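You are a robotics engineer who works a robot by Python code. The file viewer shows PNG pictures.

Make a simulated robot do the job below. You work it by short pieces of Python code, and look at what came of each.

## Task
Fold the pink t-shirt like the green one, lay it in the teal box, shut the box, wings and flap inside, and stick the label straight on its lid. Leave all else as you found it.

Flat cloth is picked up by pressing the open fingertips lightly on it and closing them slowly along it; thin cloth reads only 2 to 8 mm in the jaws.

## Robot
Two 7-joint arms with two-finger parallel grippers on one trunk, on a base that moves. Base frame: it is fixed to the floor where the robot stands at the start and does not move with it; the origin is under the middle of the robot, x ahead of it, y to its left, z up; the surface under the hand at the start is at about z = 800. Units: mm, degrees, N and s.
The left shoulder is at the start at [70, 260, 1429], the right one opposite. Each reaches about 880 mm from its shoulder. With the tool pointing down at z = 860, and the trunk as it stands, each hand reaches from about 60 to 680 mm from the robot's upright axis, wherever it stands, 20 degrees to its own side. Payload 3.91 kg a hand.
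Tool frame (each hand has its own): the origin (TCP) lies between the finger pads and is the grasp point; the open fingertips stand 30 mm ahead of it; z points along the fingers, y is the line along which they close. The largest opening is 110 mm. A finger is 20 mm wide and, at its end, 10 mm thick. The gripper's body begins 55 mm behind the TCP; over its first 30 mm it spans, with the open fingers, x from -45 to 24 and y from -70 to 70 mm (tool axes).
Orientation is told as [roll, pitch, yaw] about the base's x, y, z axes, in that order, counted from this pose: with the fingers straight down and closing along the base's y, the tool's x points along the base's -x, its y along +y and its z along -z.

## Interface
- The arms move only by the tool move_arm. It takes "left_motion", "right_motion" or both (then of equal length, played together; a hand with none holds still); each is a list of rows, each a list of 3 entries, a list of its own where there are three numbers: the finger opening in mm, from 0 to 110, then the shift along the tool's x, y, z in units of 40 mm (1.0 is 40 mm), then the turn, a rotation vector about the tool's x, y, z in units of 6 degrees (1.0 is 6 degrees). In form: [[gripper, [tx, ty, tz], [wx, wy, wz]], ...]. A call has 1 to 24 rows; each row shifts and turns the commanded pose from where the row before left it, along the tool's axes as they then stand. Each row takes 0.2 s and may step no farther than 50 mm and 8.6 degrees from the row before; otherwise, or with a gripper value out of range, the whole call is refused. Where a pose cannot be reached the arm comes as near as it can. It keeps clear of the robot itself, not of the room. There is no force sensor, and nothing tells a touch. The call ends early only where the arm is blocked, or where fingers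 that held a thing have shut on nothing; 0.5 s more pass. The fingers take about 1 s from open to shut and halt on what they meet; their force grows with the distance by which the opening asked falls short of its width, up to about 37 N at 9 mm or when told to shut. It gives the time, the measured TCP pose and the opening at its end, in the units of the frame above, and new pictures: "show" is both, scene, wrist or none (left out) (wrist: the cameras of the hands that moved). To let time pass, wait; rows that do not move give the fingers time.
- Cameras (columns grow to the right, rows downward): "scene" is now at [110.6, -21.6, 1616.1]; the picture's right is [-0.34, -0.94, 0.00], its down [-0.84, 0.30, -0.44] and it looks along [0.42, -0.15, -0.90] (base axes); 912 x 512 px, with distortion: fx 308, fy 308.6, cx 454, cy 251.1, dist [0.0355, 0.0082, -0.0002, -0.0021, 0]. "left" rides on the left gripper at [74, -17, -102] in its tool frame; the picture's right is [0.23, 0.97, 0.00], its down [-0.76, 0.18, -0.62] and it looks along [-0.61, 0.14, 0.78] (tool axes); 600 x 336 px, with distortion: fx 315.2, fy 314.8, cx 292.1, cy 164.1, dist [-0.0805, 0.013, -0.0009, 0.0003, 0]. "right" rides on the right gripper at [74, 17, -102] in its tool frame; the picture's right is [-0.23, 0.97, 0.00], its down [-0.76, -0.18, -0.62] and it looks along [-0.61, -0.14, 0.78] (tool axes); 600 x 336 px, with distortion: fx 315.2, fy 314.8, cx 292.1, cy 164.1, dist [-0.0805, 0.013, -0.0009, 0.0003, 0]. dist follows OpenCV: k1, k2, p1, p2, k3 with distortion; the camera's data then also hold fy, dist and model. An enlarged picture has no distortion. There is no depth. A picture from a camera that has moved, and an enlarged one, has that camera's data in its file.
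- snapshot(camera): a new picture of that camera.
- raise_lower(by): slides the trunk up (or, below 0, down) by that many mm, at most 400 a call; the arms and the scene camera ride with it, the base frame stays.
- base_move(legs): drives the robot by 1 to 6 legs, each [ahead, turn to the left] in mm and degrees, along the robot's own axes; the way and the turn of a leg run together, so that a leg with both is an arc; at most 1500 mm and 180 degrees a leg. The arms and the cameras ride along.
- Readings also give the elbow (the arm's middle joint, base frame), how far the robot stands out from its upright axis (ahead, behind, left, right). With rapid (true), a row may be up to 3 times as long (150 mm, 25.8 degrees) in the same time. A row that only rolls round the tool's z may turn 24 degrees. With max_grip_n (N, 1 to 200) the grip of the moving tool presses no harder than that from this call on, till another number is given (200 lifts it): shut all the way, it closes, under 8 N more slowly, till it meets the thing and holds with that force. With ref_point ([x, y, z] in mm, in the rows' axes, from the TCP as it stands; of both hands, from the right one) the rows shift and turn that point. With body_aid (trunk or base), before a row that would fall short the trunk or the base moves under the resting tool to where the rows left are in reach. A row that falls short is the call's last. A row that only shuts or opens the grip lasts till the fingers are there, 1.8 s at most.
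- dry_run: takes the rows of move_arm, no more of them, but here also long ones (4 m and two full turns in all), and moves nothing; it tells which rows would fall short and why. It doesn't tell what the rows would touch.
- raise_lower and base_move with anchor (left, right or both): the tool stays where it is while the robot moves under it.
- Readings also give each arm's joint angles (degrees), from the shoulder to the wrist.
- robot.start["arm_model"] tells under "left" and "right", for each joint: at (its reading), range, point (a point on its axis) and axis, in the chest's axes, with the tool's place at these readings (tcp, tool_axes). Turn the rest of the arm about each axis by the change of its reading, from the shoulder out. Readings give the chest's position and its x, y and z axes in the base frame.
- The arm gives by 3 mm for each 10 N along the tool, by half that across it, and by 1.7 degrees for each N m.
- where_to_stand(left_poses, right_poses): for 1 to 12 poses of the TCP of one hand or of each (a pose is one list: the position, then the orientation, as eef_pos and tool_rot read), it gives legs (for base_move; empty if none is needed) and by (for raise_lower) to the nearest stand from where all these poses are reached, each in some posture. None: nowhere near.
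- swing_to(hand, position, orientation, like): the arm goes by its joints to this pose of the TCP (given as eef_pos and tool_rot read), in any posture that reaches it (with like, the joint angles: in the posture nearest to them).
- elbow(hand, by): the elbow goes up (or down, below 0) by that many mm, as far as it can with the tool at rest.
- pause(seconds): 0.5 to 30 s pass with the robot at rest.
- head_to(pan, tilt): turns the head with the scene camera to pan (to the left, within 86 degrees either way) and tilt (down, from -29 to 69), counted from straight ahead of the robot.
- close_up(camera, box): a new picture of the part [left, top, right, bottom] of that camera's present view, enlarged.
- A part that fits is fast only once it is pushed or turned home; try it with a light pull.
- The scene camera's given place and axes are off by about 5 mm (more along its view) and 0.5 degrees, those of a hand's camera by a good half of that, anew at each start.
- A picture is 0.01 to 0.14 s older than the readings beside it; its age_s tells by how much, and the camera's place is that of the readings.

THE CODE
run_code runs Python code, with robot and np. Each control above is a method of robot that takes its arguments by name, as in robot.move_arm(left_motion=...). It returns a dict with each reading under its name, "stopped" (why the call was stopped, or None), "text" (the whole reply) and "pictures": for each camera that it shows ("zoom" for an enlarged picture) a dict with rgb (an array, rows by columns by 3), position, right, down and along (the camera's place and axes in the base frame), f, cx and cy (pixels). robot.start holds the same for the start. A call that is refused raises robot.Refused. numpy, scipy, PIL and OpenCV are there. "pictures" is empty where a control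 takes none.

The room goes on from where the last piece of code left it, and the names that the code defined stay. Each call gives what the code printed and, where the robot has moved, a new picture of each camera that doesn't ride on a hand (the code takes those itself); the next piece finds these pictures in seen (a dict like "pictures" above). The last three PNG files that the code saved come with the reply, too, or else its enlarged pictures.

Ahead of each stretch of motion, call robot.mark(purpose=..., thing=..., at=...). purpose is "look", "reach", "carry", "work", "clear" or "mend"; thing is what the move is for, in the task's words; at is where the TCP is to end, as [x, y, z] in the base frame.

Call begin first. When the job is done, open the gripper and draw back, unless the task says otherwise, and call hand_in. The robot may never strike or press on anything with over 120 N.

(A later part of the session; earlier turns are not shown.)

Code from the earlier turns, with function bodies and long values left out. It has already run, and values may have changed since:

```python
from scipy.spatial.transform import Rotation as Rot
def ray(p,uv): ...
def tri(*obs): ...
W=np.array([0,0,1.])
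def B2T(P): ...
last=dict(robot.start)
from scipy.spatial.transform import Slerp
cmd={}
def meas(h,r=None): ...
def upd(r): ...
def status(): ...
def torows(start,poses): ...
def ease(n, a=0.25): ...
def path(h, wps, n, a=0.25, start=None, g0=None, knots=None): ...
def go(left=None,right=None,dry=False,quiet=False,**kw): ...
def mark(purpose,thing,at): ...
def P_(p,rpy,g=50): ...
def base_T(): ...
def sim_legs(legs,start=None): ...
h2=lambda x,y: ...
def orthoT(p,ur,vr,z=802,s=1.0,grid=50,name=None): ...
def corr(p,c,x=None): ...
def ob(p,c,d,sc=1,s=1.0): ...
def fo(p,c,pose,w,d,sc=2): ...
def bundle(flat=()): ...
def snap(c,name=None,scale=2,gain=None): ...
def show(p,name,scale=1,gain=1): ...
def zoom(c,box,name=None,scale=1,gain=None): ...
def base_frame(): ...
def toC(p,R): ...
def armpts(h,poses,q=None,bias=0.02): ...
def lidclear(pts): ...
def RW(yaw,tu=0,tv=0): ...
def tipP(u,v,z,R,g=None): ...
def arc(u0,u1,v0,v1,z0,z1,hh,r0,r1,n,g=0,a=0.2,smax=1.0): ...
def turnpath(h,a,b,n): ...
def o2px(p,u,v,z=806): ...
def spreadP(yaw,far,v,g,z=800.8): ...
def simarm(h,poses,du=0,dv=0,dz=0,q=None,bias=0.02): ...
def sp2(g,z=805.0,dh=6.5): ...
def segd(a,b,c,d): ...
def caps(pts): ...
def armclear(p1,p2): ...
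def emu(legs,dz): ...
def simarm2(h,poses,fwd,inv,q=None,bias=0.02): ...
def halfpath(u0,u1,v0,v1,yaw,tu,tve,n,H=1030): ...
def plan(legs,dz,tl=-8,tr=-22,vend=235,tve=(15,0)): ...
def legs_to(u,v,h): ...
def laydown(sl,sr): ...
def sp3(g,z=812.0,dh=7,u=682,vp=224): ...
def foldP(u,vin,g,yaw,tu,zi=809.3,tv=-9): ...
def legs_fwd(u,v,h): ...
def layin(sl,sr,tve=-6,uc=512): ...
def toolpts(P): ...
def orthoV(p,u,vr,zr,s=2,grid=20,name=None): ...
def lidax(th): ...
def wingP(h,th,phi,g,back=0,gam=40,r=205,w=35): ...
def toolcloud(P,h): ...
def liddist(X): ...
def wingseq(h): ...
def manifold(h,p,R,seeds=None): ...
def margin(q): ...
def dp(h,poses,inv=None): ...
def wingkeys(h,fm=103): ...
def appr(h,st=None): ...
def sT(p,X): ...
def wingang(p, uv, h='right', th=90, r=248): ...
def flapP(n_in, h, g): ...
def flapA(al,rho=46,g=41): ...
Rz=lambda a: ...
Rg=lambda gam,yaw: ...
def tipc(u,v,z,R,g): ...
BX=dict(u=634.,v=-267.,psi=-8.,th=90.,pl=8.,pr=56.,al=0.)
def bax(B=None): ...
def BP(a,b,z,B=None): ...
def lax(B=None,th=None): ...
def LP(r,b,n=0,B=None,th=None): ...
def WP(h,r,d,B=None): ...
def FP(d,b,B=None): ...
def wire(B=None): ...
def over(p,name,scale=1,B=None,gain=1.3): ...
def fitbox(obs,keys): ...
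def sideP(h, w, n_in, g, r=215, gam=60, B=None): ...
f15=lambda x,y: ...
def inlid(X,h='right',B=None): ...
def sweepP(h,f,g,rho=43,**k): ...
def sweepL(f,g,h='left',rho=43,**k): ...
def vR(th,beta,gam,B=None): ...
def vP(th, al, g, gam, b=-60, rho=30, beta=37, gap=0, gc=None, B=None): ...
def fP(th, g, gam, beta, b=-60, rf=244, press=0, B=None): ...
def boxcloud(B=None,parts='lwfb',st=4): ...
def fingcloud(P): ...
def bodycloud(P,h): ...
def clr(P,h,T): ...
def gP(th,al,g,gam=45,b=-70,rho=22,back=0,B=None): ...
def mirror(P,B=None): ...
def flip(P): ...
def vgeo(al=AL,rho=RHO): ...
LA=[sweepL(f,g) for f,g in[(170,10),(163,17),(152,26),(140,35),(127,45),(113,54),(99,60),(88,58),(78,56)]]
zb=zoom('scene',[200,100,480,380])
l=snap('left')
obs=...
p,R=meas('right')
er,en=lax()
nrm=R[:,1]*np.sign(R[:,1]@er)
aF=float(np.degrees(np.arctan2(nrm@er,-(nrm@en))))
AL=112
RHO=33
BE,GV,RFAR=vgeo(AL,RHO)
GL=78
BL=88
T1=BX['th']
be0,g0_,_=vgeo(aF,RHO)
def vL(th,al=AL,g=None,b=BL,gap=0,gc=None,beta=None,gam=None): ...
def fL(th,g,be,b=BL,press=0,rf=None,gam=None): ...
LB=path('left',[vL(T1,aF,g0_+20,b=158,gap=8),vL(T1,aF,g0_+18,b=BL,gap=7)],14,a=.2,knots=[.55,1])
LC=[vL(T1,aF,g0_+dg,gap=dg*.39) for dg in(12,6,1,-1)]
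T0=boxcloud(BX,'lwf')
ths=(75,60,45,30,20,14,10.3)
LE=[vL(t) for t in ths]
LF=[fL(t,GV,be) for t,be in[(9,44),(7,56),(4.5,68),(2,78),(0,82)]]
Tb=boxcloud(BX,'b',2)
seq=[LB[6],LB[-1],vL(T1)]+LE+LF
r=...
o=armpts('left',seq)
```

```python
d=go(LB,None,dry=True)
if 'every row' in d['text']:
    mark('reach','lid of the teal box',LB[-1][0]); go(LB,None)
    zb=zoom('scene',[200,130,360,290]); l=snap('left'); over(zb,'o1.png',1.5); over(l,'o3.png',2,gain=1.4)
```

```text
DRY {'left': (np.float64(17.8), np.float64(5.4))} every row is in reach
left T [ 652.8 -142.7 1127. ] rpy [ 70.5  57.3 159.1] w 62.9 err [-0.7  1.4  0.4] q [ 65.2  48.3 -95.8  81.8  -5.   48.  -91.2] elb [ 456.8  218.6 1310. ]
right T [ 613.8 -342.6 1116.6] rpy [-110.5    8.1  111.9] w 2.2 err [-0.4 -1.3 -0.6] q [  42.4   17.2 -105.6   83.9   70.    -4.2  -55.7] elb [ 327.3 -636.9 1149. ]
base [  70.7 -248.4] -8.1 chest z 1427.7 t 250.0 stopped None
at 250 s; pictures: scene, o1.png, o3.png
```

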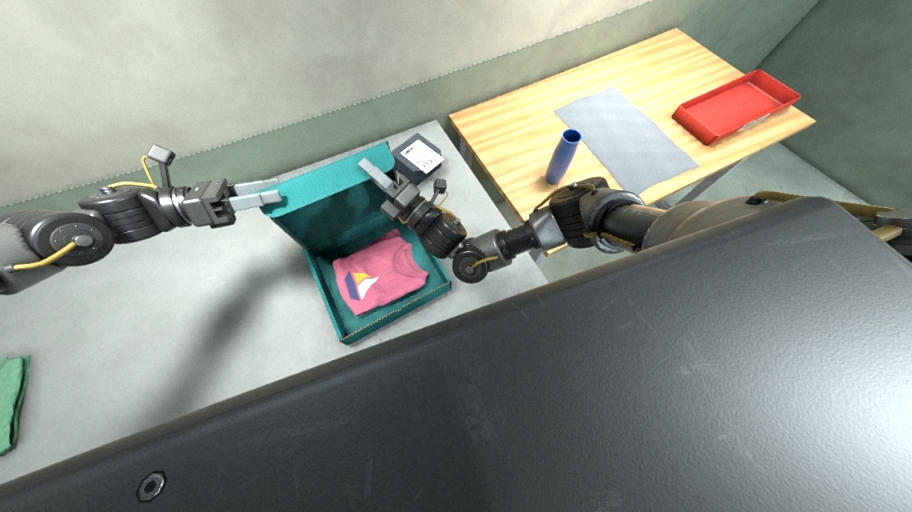

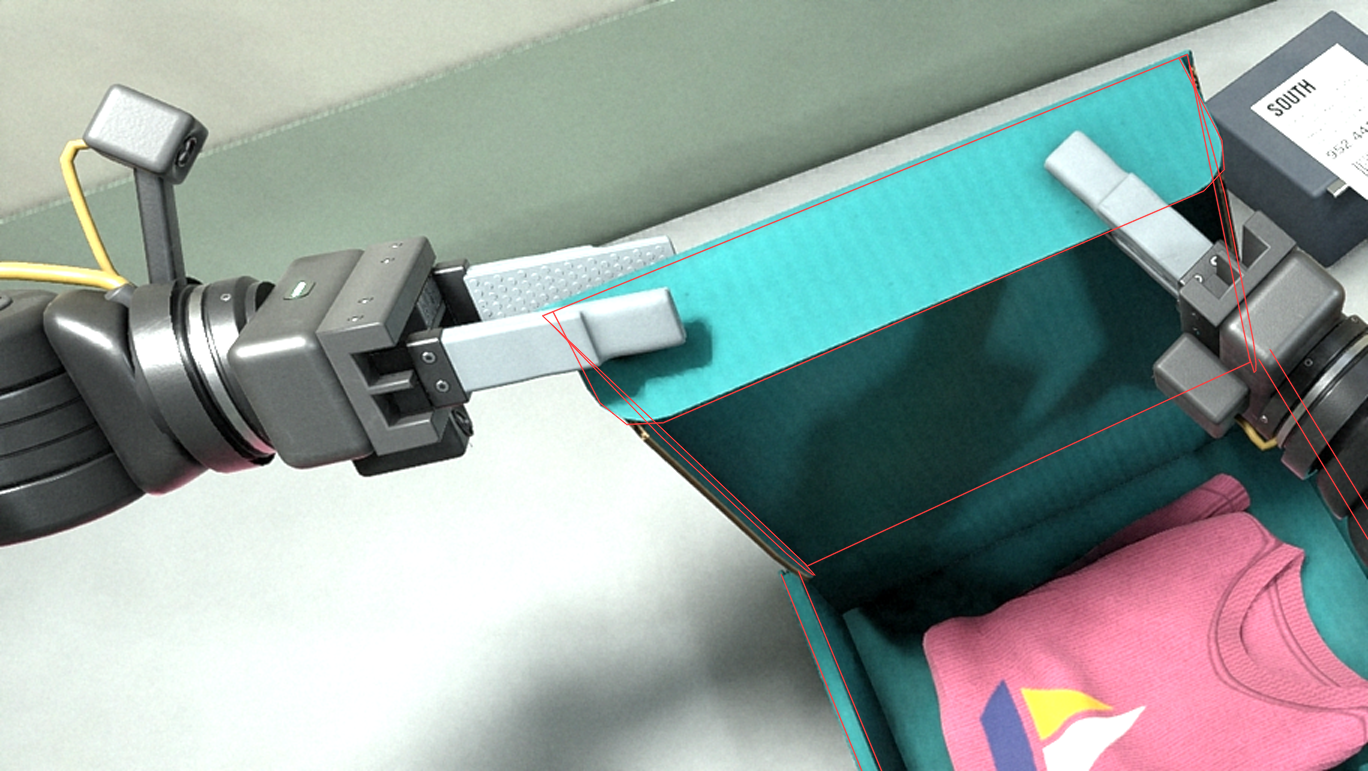

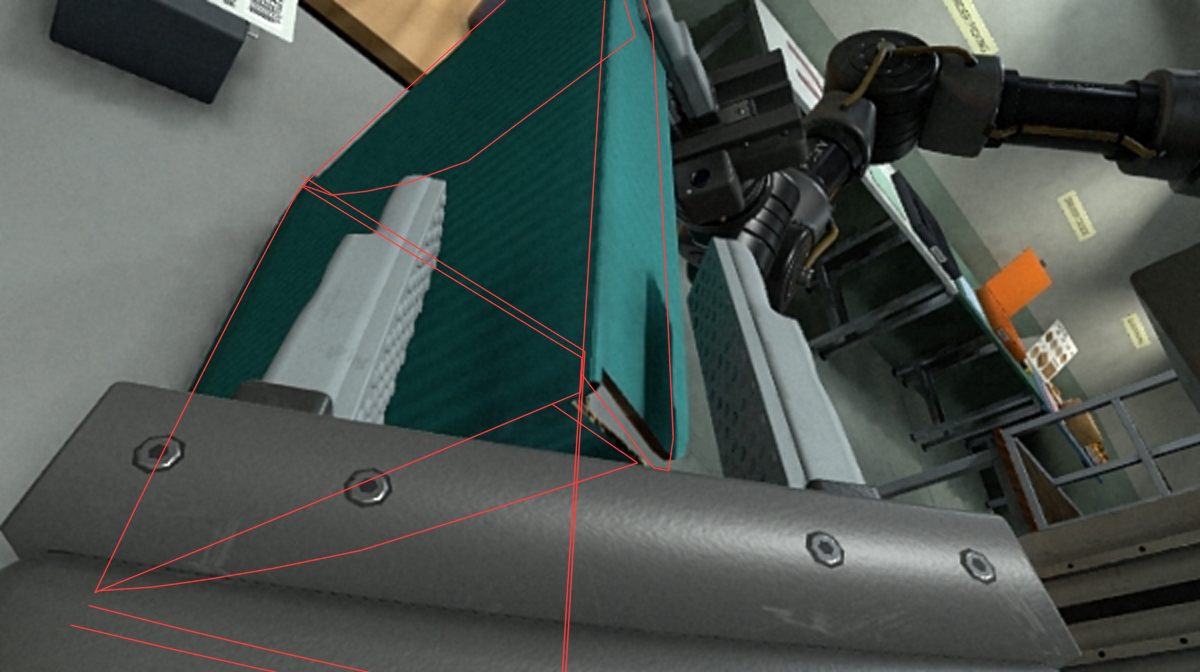

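```python
LC=[vL(T1,aF,g0_+dg,gap=dg*.39,gc=gc) for dg,gc in[(12,57),(6,51),(1.5,46),(0,42.5),(0,42.5)]]
mark('work','flap of the teal box',LC[-1][0]); go(LC,None,max_grip_n=200)
pr_=cmd['right']
LD=[vL(T1,aF,g0_,gc=42.5)]*2+[vL(T1,108.5,gc=38.5),vL(T1,AL,gc=38.5),vL(T1,AL,gc=38.5)]
RD=[(pr_[0],pr_[1],g) for g in(10,20,30,30,30)]
go(LD,RD)
BX['al']=AL
zb=zoom('scene',[200,130,480,360]); l=snap('left'); r_=snap('right'); over(zb,'o1.png',1.5); over(l,'o3.png',2,gain=1.4); over(r_,'o2.png',2,gain=1.4)
```

```text
left T [ 647.5 -142.8 1125.5] rpy [ 70.6  57.3 159.2] w 42.2 err [-0.9  1.4  0.8] q [ 64.8  48.8 -95.8  83.   -4.8  47.3 -91.4] elb [ 454.1  222.1 1309. ]
right T [ 613.6 -342.7 1116.3] rpy [-110.4    8.1  111.8] w 2.2 err [-0.6 -1.3 -0.9] q [  42.3   17.2 -105.6   83.9   70.1   -4.2  -55.8] elb [ 327.3 -636.9 1148. ]
base [  70.7 -248.4] -8.1 chest z 1427.7 t 251.5 stopped None
left T [ 646.2 -143.3 1126.8] rpy [ 68.5  60.3 157.3] w 38.5 err [-2.1  0.9  3.5] q [ 65.1  49.  -96.3  83.6  -4.1  46.5 -94.1] elb [ 453.9  223.1 1310. ]
right T [ 614.9 -342.5 1116.7] rpy [-110.7    8.4  111.7] w 30.0 err [ 0.7 -1.1 -0.5] q [  42.4   17.  -105.5   83.2   70.    -3.9  -55.6] elb [ 328.1 -635.7 1148. ]
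base [  70.7 -248.4] -8.1 chest z 1427.7 t 253.8 stopped None
at 254 s; pictures: scene, o1.png, o3.png, o2.png
```

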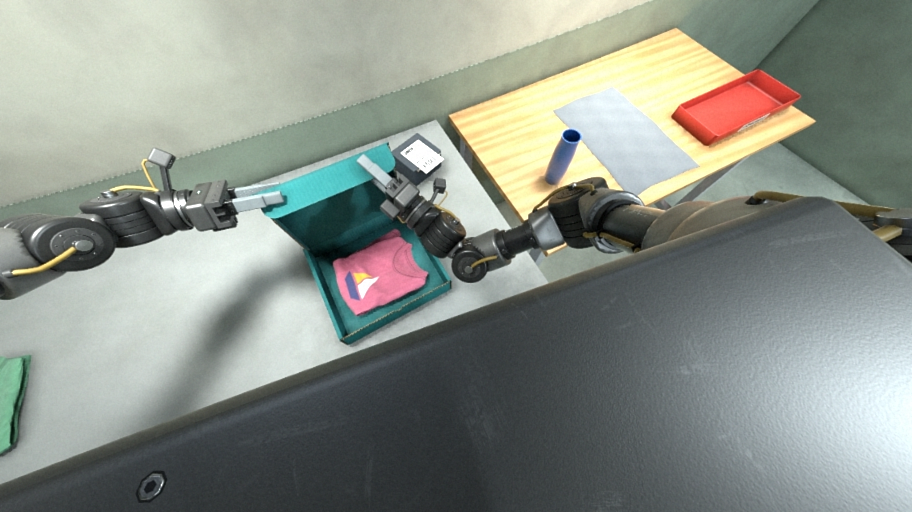

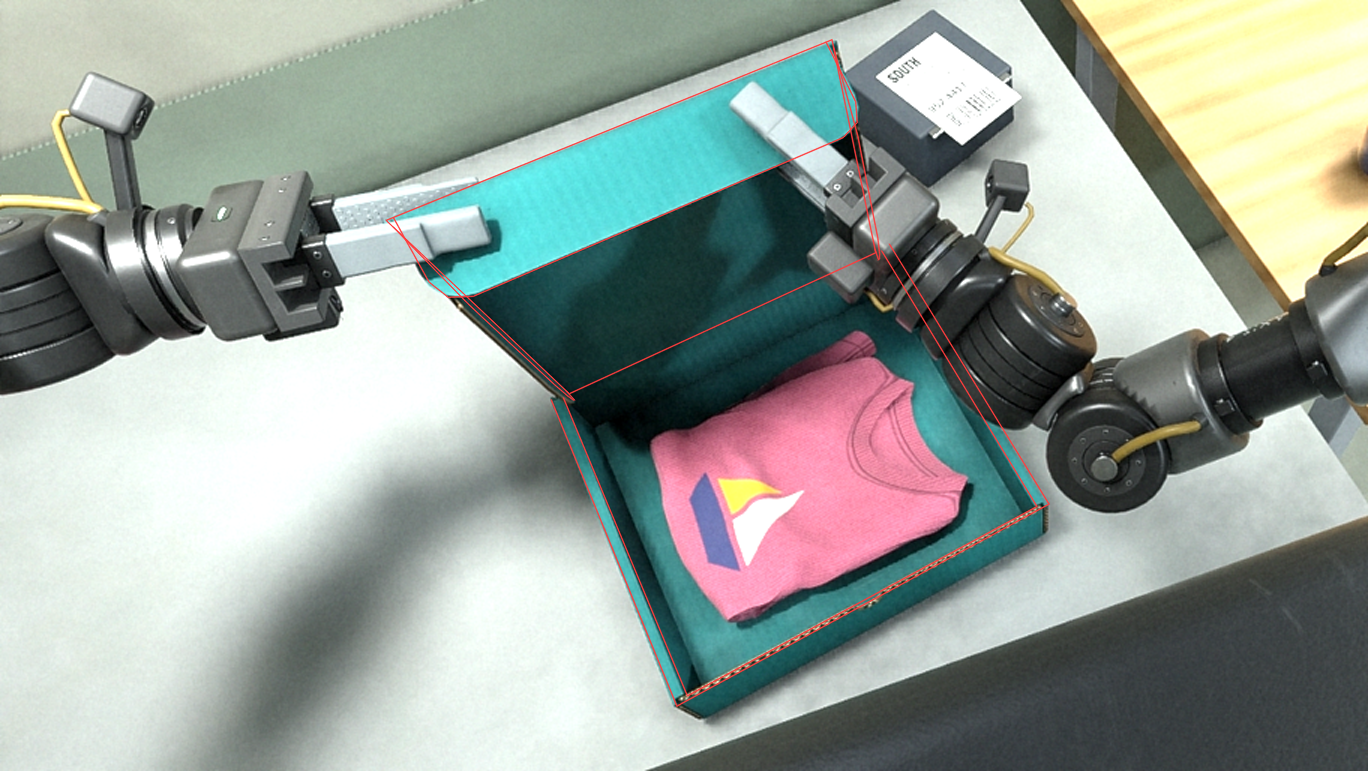

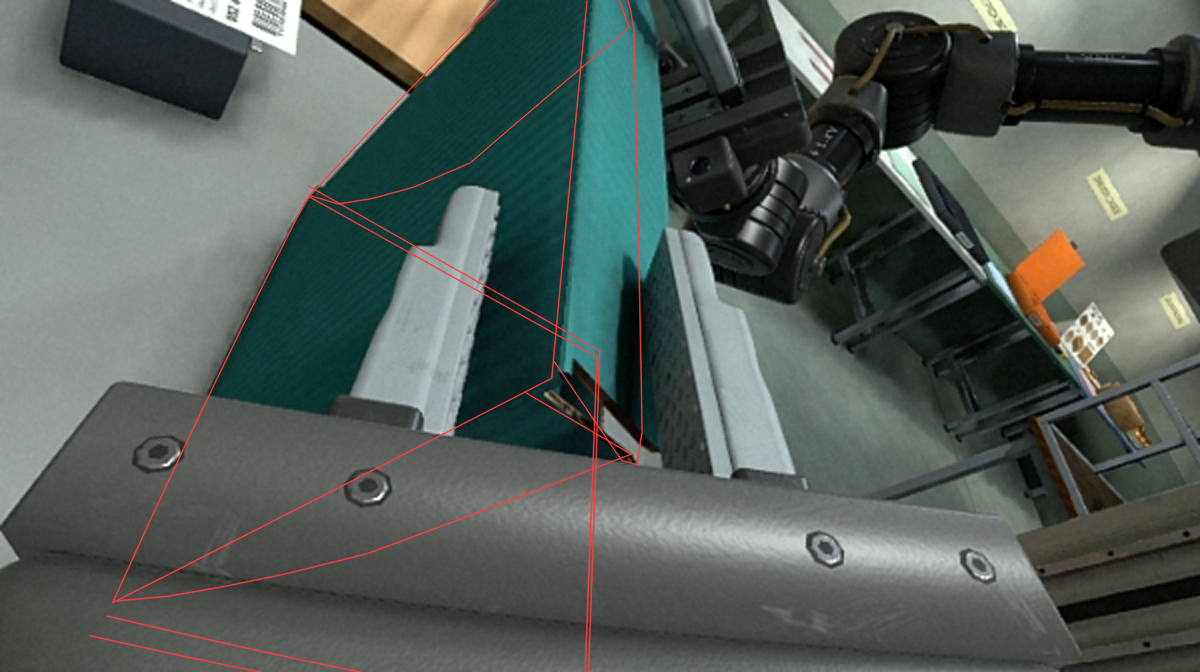

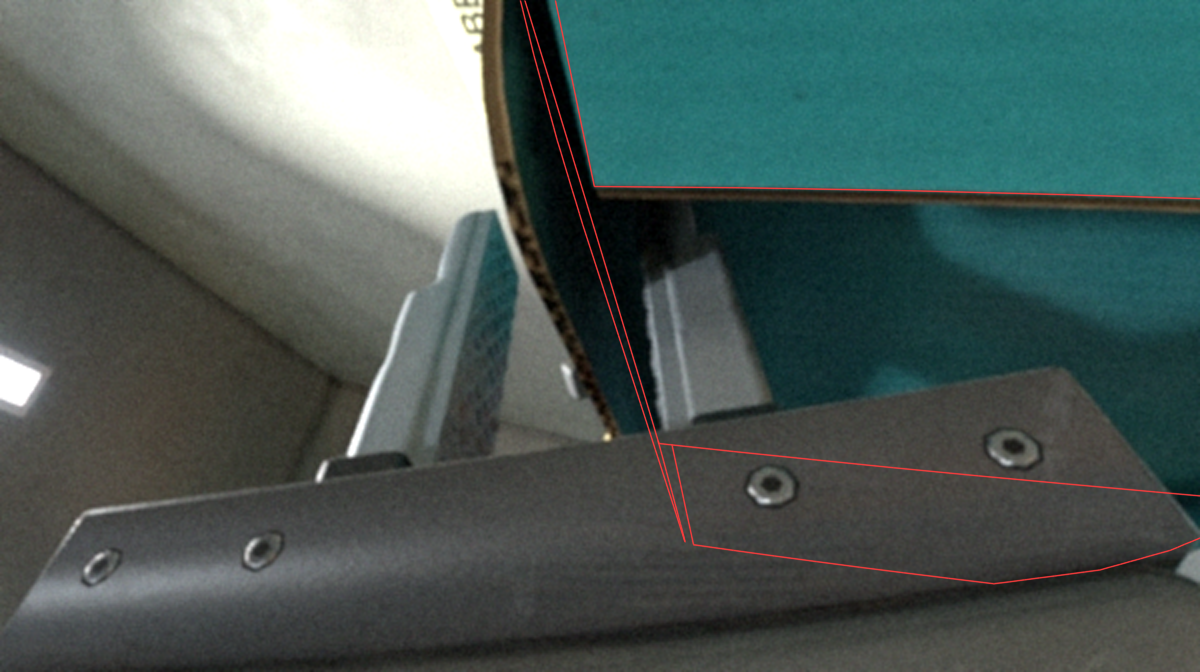

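```python
def edge2d(obs,B=None):
    # line along the box's v axis seen by several cameras -> (a,z) in the box frame
    o,bu,bv=bax(B); A=[];b=[]
    for p,uv in obs:
        d=ray(p,uv); n=np.array([d@W,-(d@bu)]); n/=np.linalg.norm(n); A.append(n); b.append(n@[(p['position']-o)@bu,(p['position']-o)@W])
    x=np.linalg.lstsq(np.array(A),np.array(b),rcond=None)[0]; return x,(np.array(A)@x-b).round(1)
def az(X): o,bu,bv=bax(); return np.array([(X-o)@bu,(X-o)@W]).round(1)
z1=zoom('scene',[340,135,410,200],'z1.png'); z2=zoom('left',[215,140,385,240],'z2.png',gain=1.6,scale=1.5); z3=zoom('right',[200,40,400,230],'z3.png',gain=1.6,scale=1.5)
p,R=meas('left'); g=last['left_gripper_width']
print('left finger corners',[ (y,az(p+R@[-10,y,30])) for y in(g/2,-g/2)],'crease model',az(LP(274,0,1.5)))
p,R=meas('right'); print('right mid',az(p),az(p+30*R[:,2]))
```

```text
left finger corners [(19.25, array([-65.2, 261.5])), (-19.25, array([-31. , 243.8]))] crease model [-34.1 271.9]
right mid [-79.1 256.7] [-53.2 267.2]
at 254 s; pictures: z1.png, z2.png, z3.png
```

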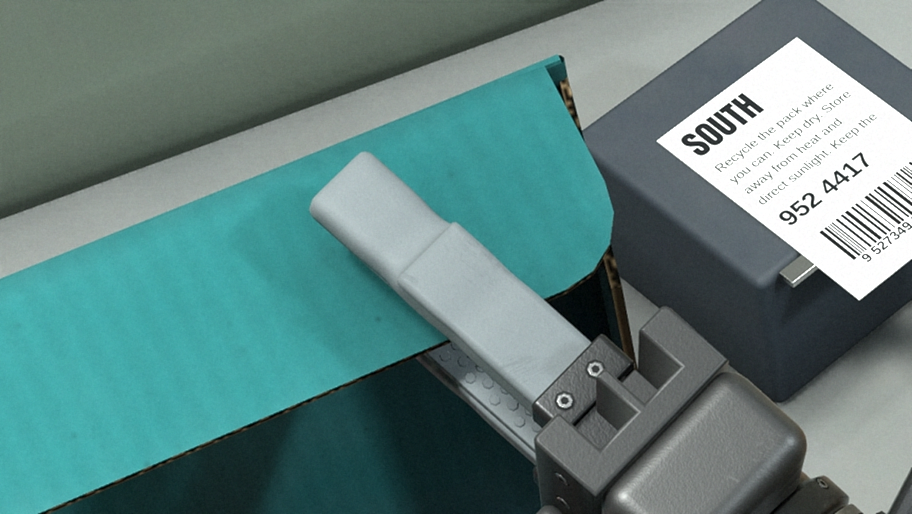

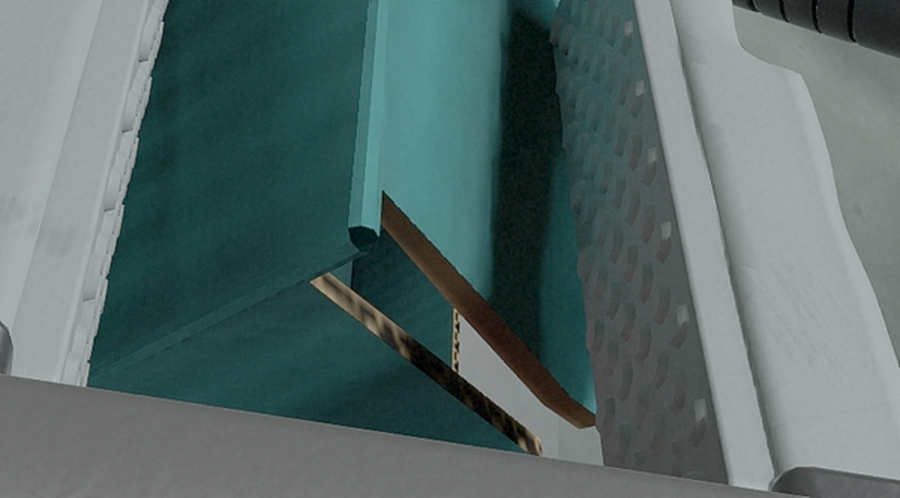

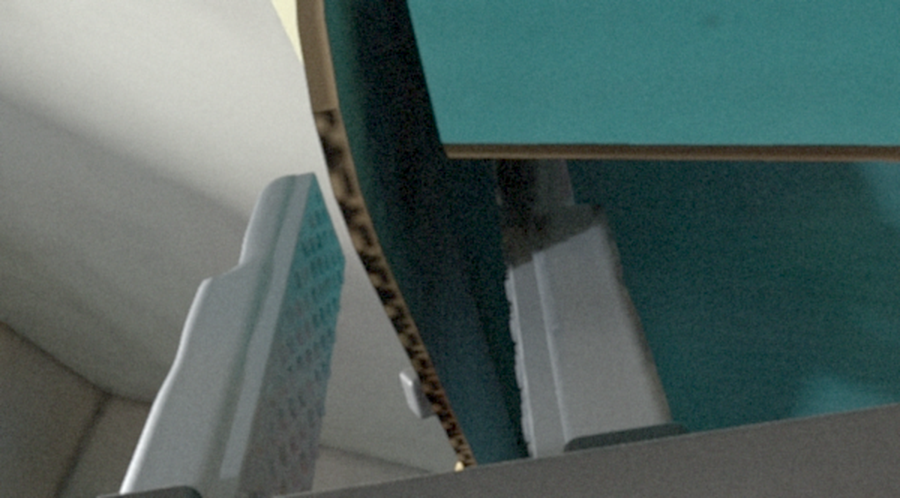

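```python
tipE,e=edge2d([(z1,(230,432)),(z3,f15(330,183))]); print('flap tip outer edge',tipE,e)
cr,e=edge2d([(z1,(549,64)),(z2,f15(364,238))]); print('crease',cr,e)
X,e=tri((z1,(562,61)),(r_,(0,0))) if False else (None,None)
f=tipE-cr; th_=np.degrees(np.arctan2(cr[1],-cr[0])); print('lid len',np.linalg.norm(cr),'th',th_,'flap len',np.linalg.norm(f),'alpha',th_-np.degrees(np.arctan2(f[1],-f[0]))+np.degrees(1.5/57))
wc,e=tri((z1,(611,262)),(z3,f15(447,150))); print('right wing corner',inlid(wc),e)
```

```text
flap tip outer edge [-88.6 251.5] [ 0. -0.]
crease [-36.  271.8] [ 0. -0.]
lid len 274.15217165010927 th 82.45241862248174 flap len 56.3668303365451 alpha 105.01472670993083
right wing corner [250.1 -11.9  51.8] [2.7, 2.7]
at 254 s; pictures: none, as the robot has not moved
```

```python
BX['th']=82.45
def vQ(th,al=112,rn=31,rf=28.5,gc=None,b=BL,gam=GL,dz=0):
    a=np.radians(al); nr=np.array([274+rn*np.cos(a)+1.5*np.sin(a),rn*np.sin(a)-1.5*np.cos(a)]); fr=np.array([274-rf,-1.5]); D=nr-fr; g=np.linalg.norm(D); be=np.degrees(np.arctan2(D[0],D[1]))
    R,t,c=vR(th,be,gam); m=(nr+fr)/2; X=LP(m[0]+dz,-b,m[1],None,th)
    return mirror((X+10*R[:,0]-30*R[:,2],R,g if gc is None else gc))
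p,R=meas('left'); P=vQ(BX['th'],105); print(B2T(P[0]-p),np.degrees(Rot.from_matrix(R.T@P[1]).magnitude()),P[2]); P=vQ(BX['th']); print(B2T(P[0]-cmd['left'][0]),P[2])
off=(p-vQ(BX['th'],105)[0]); o,bu,bv=bax(); BL=BL+float(off@bv)-0.9; print(BL)
LD=path('left',[vQ(BX['th'],112,gc=32,b=BL,dz=-.5)],4,a=.3); LD=[(x[0],x[1],32) for x in LD]+[(LD[-1][0],LD[-1][1],32)]*2
go(LD,None)
z1=zoom('scene',[340,135,410,200],'z1.png'); z2=zoom('left',[215,140,385,240],'z2.png',gain=1.6,scale=1.5); z3=zoom('right',[200,40,400,230],'z3.png',gain=1.6,scale=1.5)
```

```text
[-0.1 -1.  -0.2] 0.581102317143467 38.65228574094169
[-2.4 -0.1  2.1] 35.81910380152787
88.10624799106644
left T [ 644.6 -143.4 1127.3] rpy [ 64.8  63.9 154.1] w 33.3 err [-1.3  0.8  2.5] q [ 65.4  49.6 -97.   84.9  -3.2  45.  -97.6] elb [ 452.3  226.  1312. ]
right T [ 614.7 -342.8 1116.8] rpy [-110.7    8.4  111.7] w 30.0 err [ 0.4 -1.4 -0.4] q [  42.4   17.1 -105.5   83.4   70.    -4.   -55.8] elb [ 328.1 -635.7 1148. ]
base [  70.7 -248.4] -8.1 chest z 1427.7 t 255.2 stopped None
at 255 s; pictures: scene, z1.png, z2.png, z3.png
```

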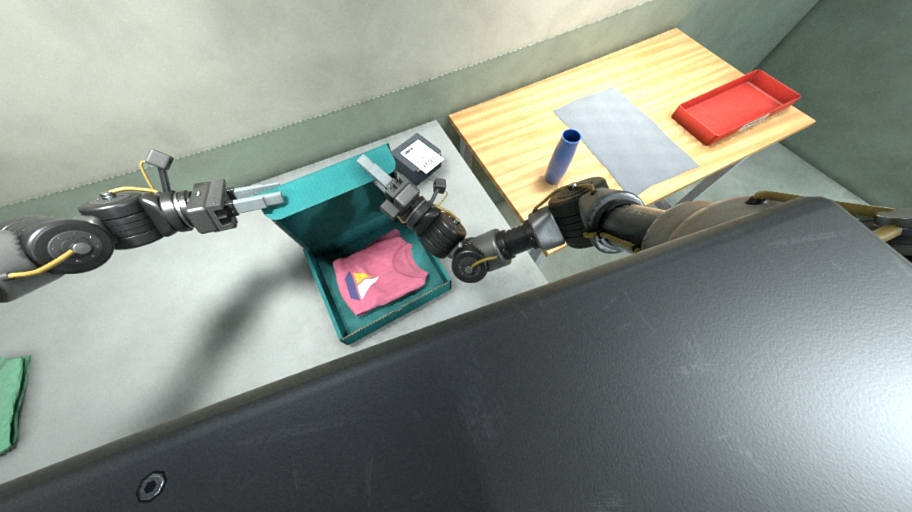

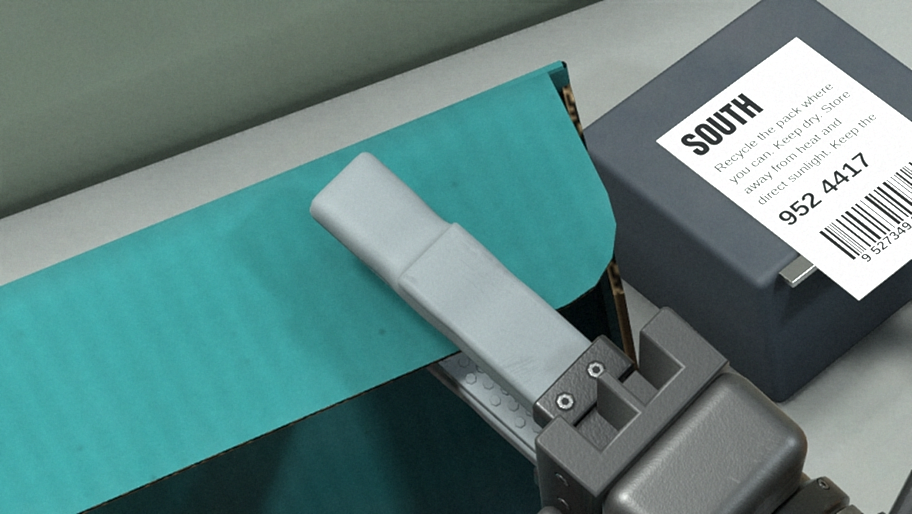

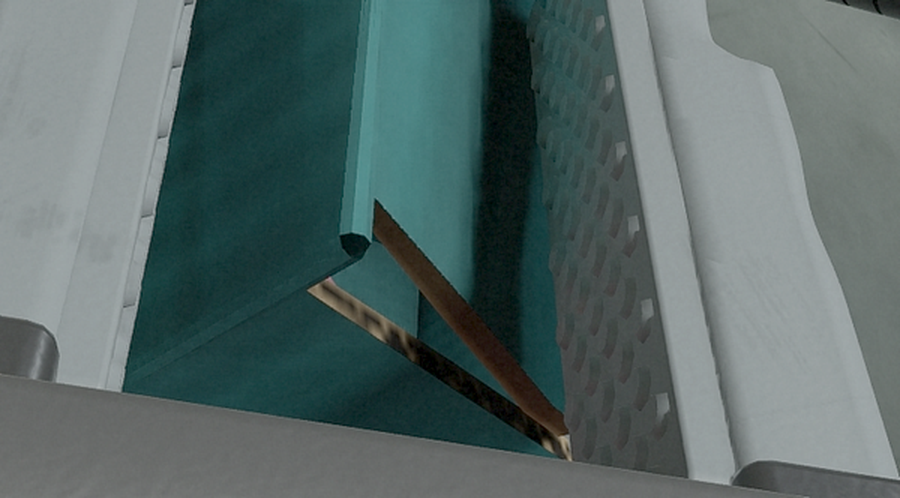

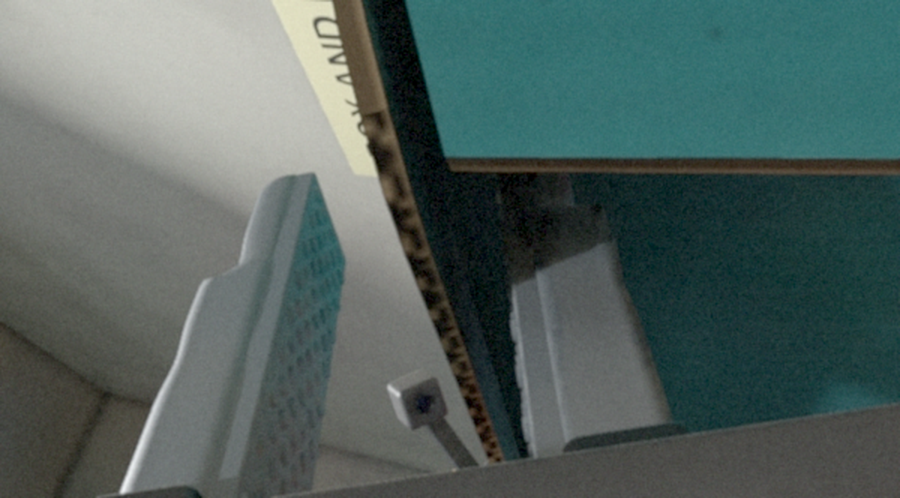

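```python
tipE,e=edge2d([(z1,(230,449)),(z3,f15(384,190))]); cr,e=edge2d([(z1,(550,70)),(z2,f15(355,247))]); print(tipE,cr)
f=tipE-cr; th_=np.degrees(np.arctan2(cr[1],-cr[0])); print('lid len',np.linalg.norm(cr),'th',th_,'flap len',np.linalg.norm(f),'alpha',th_-np.degrees(np.arctan2(f[1],-f[0]))+np.degrees(1.5/57))
p,R=meas('left'); g=last['left_gripper_width']
for y in(g/2,-g/2): q=az(p+R@[-10,y,30]); print(q,np.linalg.norm(q-cr).round(1))
def creaseT(z,uv,b=137):
    # crease end seen by the left camera, in the left tool's axes
    o,bu,bv=bax(); d=ray(z,uv); X=z['position']+d*((b-(z['position']-o)@bv)/(d@bv)); p,R=meas('left'); return (R.T@(X-p)).round(1),az(X)
print(creaseT(z2,f15(355,247),138))
```

```text
[-88.5 245.8] [-37.7 271.6]
lid len 274.1638541682572 th 82.09199898979072 flap len 56.8986263829019 alpha 110.4757328978404
[-63.9 259.3] 28.9
[-33.4 246.1] 25.8
(array([  4.7,  -2.8, -23.3]), array([-35.7, 274.8]))
at 255 s; pictures: none, as the robot has not moved
```

```python
BX['th']=82.1; BX['al']=110.5
def vRt(th,al=112,rn=31,rf=28.5,gc=None,b=-50,gam=50,dz=0):
    a=np.radians(al); nr=np.array([274+rn*np.cos(a)+1.5*np.sin(a),rn*np.sin(a)-1.5*np.cos(a)]); fr=np.array([274-rf,-1.5]); D=nr-fr; g=np.linalg.norm(D); be=np.degrees(np.arctan2(D[0],D[1]))
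    R,t,c=vR(th,be,gam); m=(nr+fr)/2; X=LP(m[0]+dz,b,m[1],None,th)
    return flip((X+10*R[:,0]-30*R[:,2],R,g if gc is None else gc))
def stopP(b=-50,tv=15,tu=0,g=60,z=836,gap=1.5):
    R=Rz(BX['psi'])@RW(180,tu,tv); return (BP(1.5+gap+10,b,z)-30*R[:,2],R,g)
for dz in(-80,-130,-180):
    fwd,inv,stand=emu([],dz)
    Rs=[vRt(38,66,36,36)]+[vRt(t) for t in(35,25,16,10)]+[flip(fP(t,36,50,be,b=-50,rf=245)) for t,be in[(8,48),(6,60),(3,72),(0,82)]]
    Ls=[fL(38,60,45,rf=245),tipc(560,-150,1060,RW(160,0,50),50),tipc(700,-280,930,stopP()[1],60)]+[stopP()]*6
    r=robot.dry_run(left_motion=torows(cmd['left'],[inv(P)+(P[2],) if len(inv(P))==2 else inv(P) for P in Ls]),right_motion=torows(cmd['right'],[inv(P)+(P[2],) if len(inv(P))==2 else inv(P) for P in Rs])); print(dz,r['text'][:400])
```

```text
-80 every row is in reach
-130 every row is in reach
-180 every row is in reach
at 255 s; pictures: scene
```

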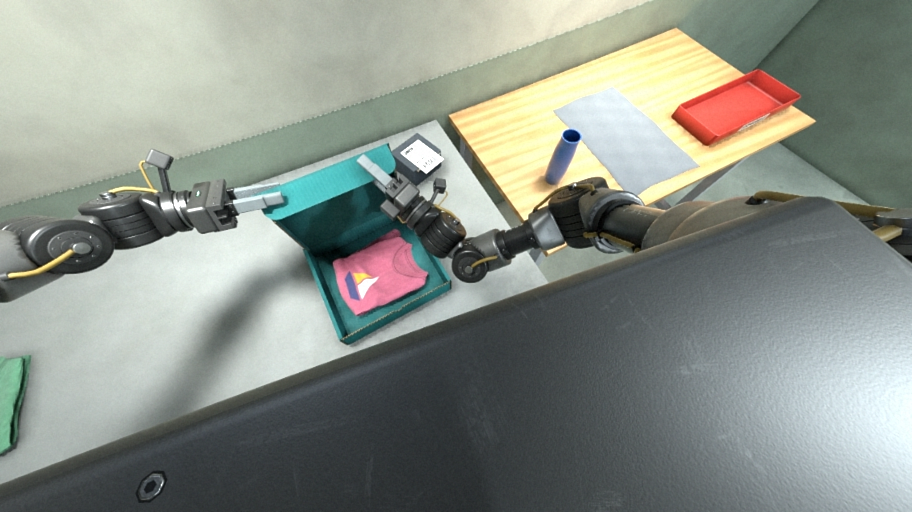

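```python
er,en=lax(); p0,R0=cmd['left']
pm,Rm=meas('left'); print('rot err',np.degrees(Rot.from_matrix(R0.T@Rm).as_rotvec()).round(2))
mark('work','flap of the teal box',p0+3*er)
go([(p0+1.5*er,R0,32),(p0+3*er,R0,32),(p0+3*er,R0,32)],None)
pm,Rm=meas('left'); print('rot err',np.degrees(Rot.from_matrix(R0.T@Rm).as_rotvec()).round(2))
z1=zoom('scene',[340,135,410,200],'z1.png'); z2=zoom('left',[215,140,385,240],'z2.png',gain=1.6,scale=1.5); z3=zoom('right',[200,40,400,230],'z3.png',gain=1.6,scale=1.5)
```

```text
rot err [-0.4  0.1 -0.2]
left T [ 644.7 -143.3 1128.9] rpy [ 64.6  63.8 153.9] w 34.0 err [-0.7  0.9  1.1] q [ 65.6  49.8 -97.   85.3  -3.4  44.7 -97.5] elb [ 452.1  226.8 1314. ]
right T [ 615.  -342.8 1116.6] rpy [-110.7    8.4  111.7] w 30.0 err [ 0.8 -1.4 -0.6] q [  42.4   17.1 -105.5   83.4   70.    -4.   -55.8] elb [ 328.1 -635.7 1148. ]
base [  70.7 -248.4] -8.1 chest z 1427.7 t 255.9 stopped None
rot err [-0.4 -0.1 -0.3]
at 256 s; pictures: scene, z1.png, z2.png, z3.png
```

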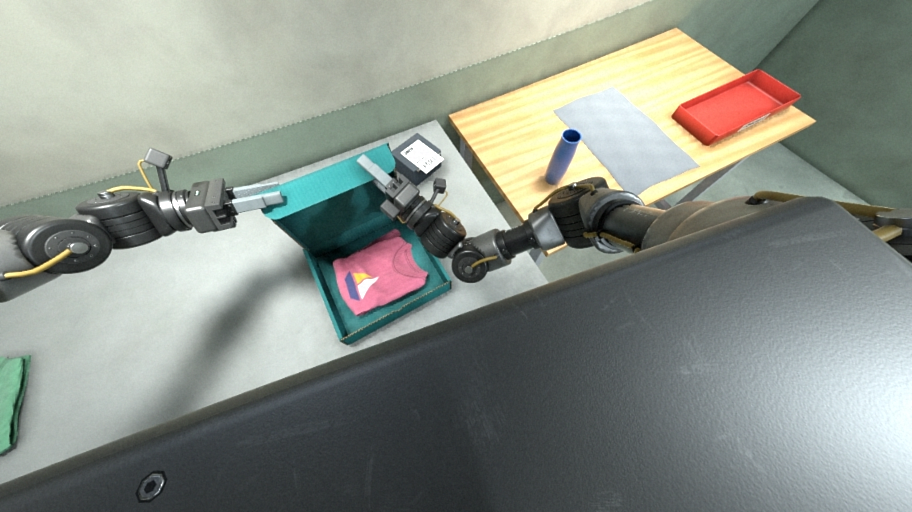

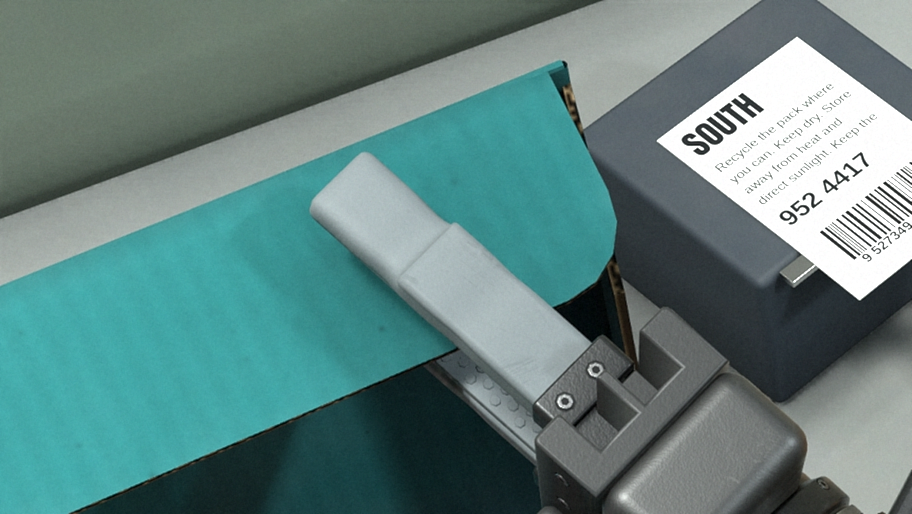

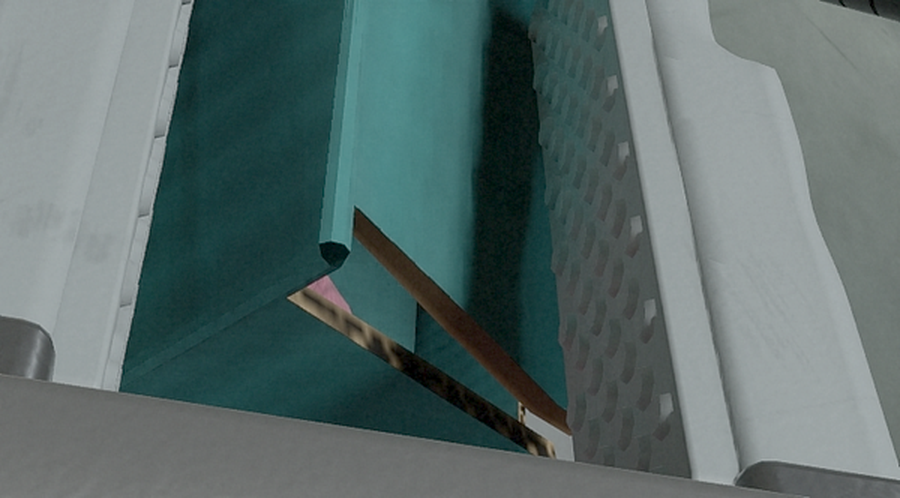

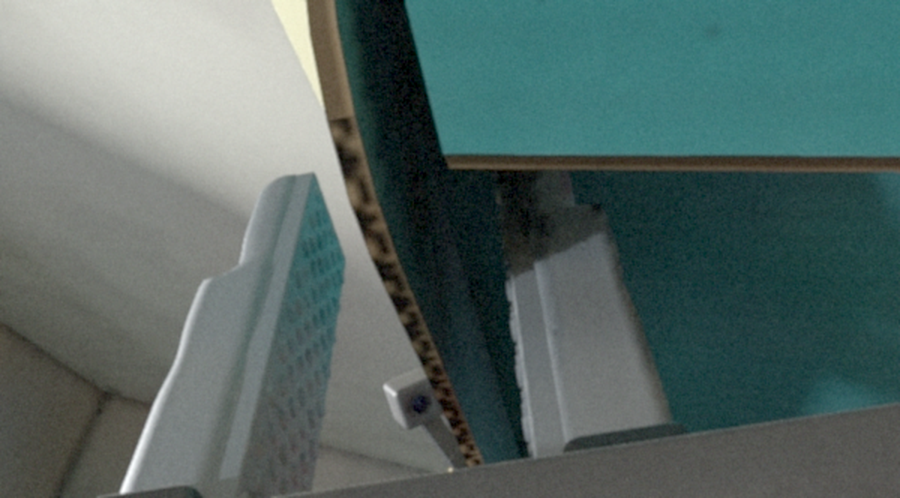

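```python
tipE,e=edge2d([(z1,(230,446)),(z3,f15(345,190))]); cr,e=edge2d([(z1,(550,70)),(z2,f15(334,254))])
def rep(tipE,cr):
    f=tipE-cr; th_=np.degrees(np.arctan2(cr[1],-cr[0])); print('th',th_.round(1),'flap len',np.linalg.norm(f).round(1),'alpha',(th_-np.degrees(np.arctan2(f[1],-f[0]))+np.degrees(1.5/57)).round(1))
    p,R=meas('left'); g=last['left_gripper_width']; print('rn,rf',[np.linalg.norm(az(p+R@[-10,y,30])-cr).round(1) for y in(g/2,-g/2)])
rep(tipE,cr)
upd(robot.pause(seconds=1.5)); status()
z1=zoom('scene',[340,135,410,200],'z1.png'); z2=zoom('left',[215,140,385,240],'z2.png',gain=1.6,scale=1.5); z3=zoom('right',[200,40,400,230],'z3.png',gain=1.6,scale=1.5)
```

```text
th 82.2 flap len 57.4 alpha 106.5
rn,rf [np.float64(28.7), np.float64(24.1)]
left T [ 644.7 -143.1 1129.3] rpy [ 64.6  63.8 154. ] w 33.7 err [-0.7  1.1  1.5] q [ 65.6  49.8 -97.   85.3  -3.4  44.7 -97.5] elb [ 452.1  226.8 1314. ]
right T [ 614.8 -342.7 1116.7] rpy [-110.7    8.4  111.7] w 30.0 err [ 0.5 -1.4 -0.5] q [  42.4   17.1 -105.5   83.4   70.    -4.   -55.8] elb [ 328.1 -635.7 1148. ]
base [  70.7 -248.4] -8.1 chest z 1427.7 t 257.7 stopped None
at 258 s; pictures: scene, z1.png, z2.png, z3.png
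```

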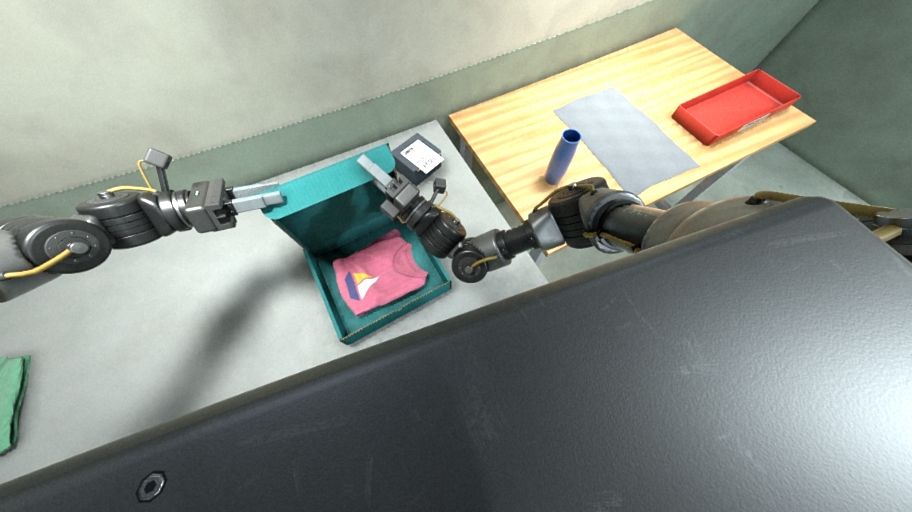

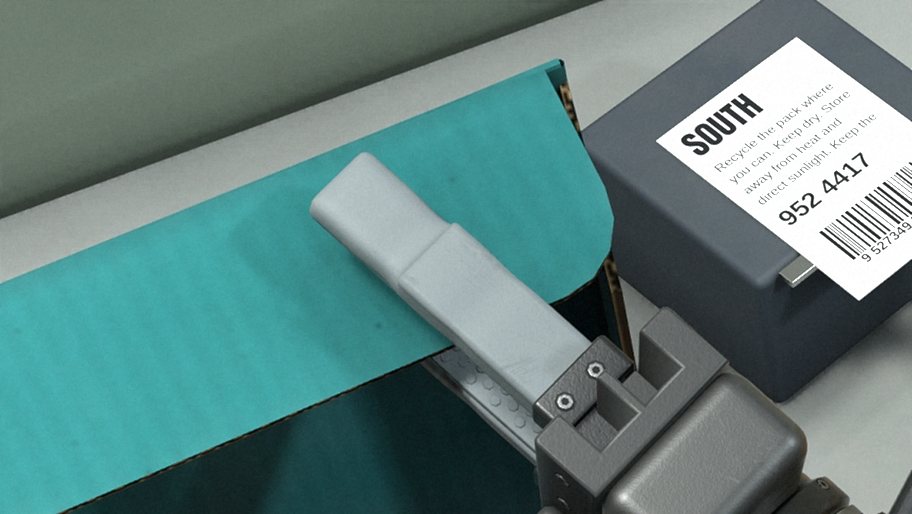

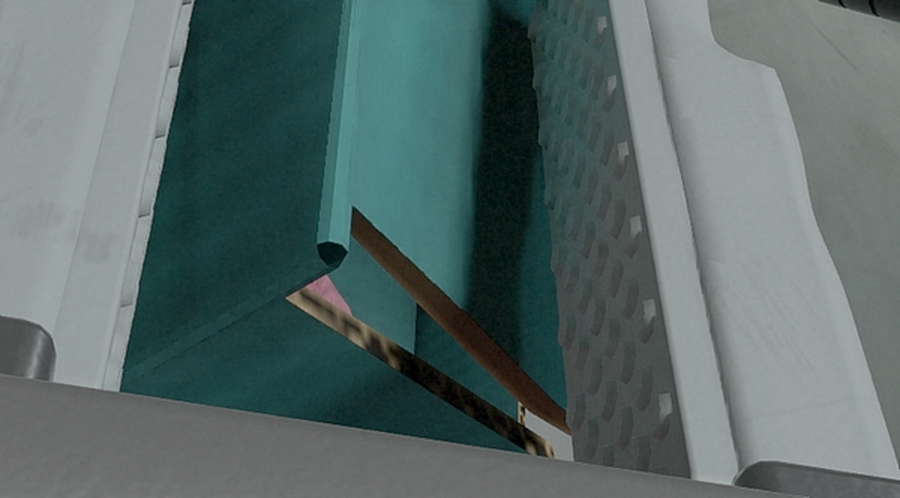

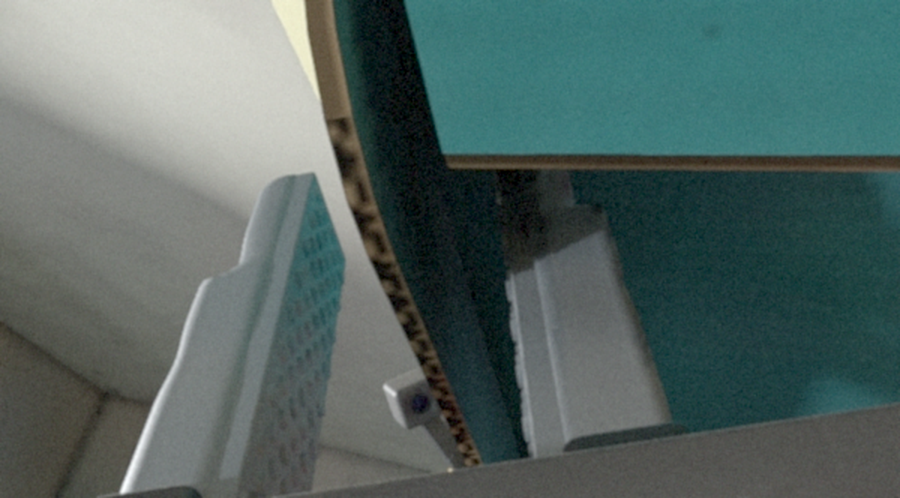

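```python
BX['th']=82.2
VK=dict(al=111,rn=28.7,rf=24.3,b=BL)
P0=vQ(82.2,gc=29,**VK); print(vQ(82.2,**VK)[2],B2T(P0[0]-cmd['left'][0]),np.degrees(Rot.from_matrix(cmd['left'][1].T@P0[1]).magnitude()))
p0,R0=cmd['right']
SB=vRt(30,b=-215,gam=62,gc=40); SB=(SB[0]+10*W,SB[1],40)
sl=Slerp([0,1],Rot.from_matrix([R0,SB[1]])); t0=B2T(p0+30*R0[:,2]); t1=t0-52*B2T(R0[:,2])
RW_=path('right',[tipc(*t1,R0,32),tipc(t1[0]-45,-470,t1[2]-25,sl(.35).as_matrix(),36),SB],26,a=.15,knots=[.2,.55,1])
ths=np.r_[[82.2]*11,82.2+(45-82.2)*np.clip(ease(15,.25),0,1)]
LW_=[vQ(t,gc=29,**VK) for t in ths]
print([clr(P,'right',boxcloud(dict(BX,th=t),'lwfb',6)) for P,t in zip(RW_,ths)])
d=go(LW_,RW_,dry=True)
```

```text
32.69362568148773 [-0.9 -0.   0.5] 2.8008137628859378
[(17, 7), (23, 7), (32, 7), (43, 7), (54, 7), (63, 9), (76, 16), (91, 18), (108, 27), (125, 43), (140, 57), (151, 68), (157, 77), (158, 80), (156, 79), (154, 77), (153, 77), (152, 76), (152, 76), (152, 76), (152, 75), (149, 75), (145, 74), (143, 74), (141, 73), (141, 73)]
DRY {'left': (np.float64(14.3), np.float64(3.0)), 'right': (np.float64(21.4), np.float64(5.7))} every row is in reach
at 258 s; pictures: scene
```

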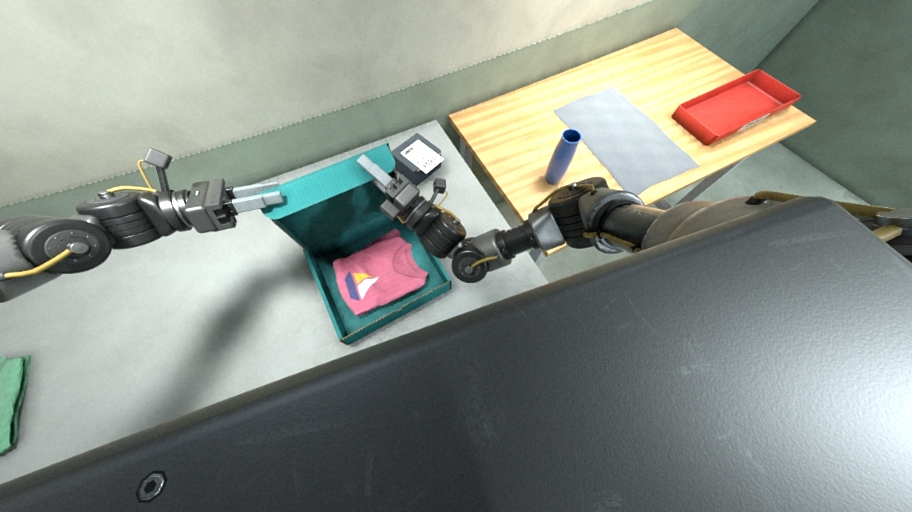

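```python
RW_=path('right',[tipc(*t1,R0,32),tipc(t1[0]-45,-470,t1[2]-25,sl(.35).as_matrix(),36),SB],24,a=.15,knots=[.2,.55,1])
ths=np.r_[[82.2]*10,82.2+(45-82.2)*np.clip(ease(14,.25),0,1)]
LW_=[vQ(t,gc=29,dz=-.7,**VK) for t in ths]
o=armpts('right',RW_); vase=(np.array([560,-830,780.]),np.array([560,-830,1020.]))
dv=min(segd(a,b,*vase)-r-35 for x in o for a,b,r in caps(x[2])); print('vase clearance',round(dv),o[-1][2].round()[[3,4,5]].tolist())
if dv>40:
    mark('work','lid of the teal box',LW_[-1][0]); go(LW_,RW_); BX['th']=45
    zb=zoom('scene',[230,160,480,360]); l=snap('left'); r_=snap('right'); over(zb,'o1.png',1.5); over(l,'o3.png',2,gain=1.4); over(r_,'o2.png',2,gain=1.3)
```

```text
vase clearance 130 [[238.0, -835.0, 1270.0], [391.0, -719.0, 1136.0], [424.0, -673.0, 1083.0]]
left T [ 489.6 -148.1 1048.9] rpy [-55.8  69.4  37.9] w 30.3 err [-1.9  1.8  1.2] q [  51.9   56.7 -109.1  108.4   15.1   21.3 -150.8] elb [ 390.8  267.5 1276. ]
right T [ 461.8 -504.9 1004.7] rpy [-50.2 -49.9 134.9] w 39.2 err [ 0.6 -1.4 -0.6] q [  63.7   52.9 -117.8   98.5    3.    26.7   13.8] elb [ 272.9 -832.5 1303. ]
base [  70.7 -248.4] -8.1 chest z 1427.4 t 263.0 stopped None
at 263 s; pictures: scene, o1.png, o3.png, o2.png
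```

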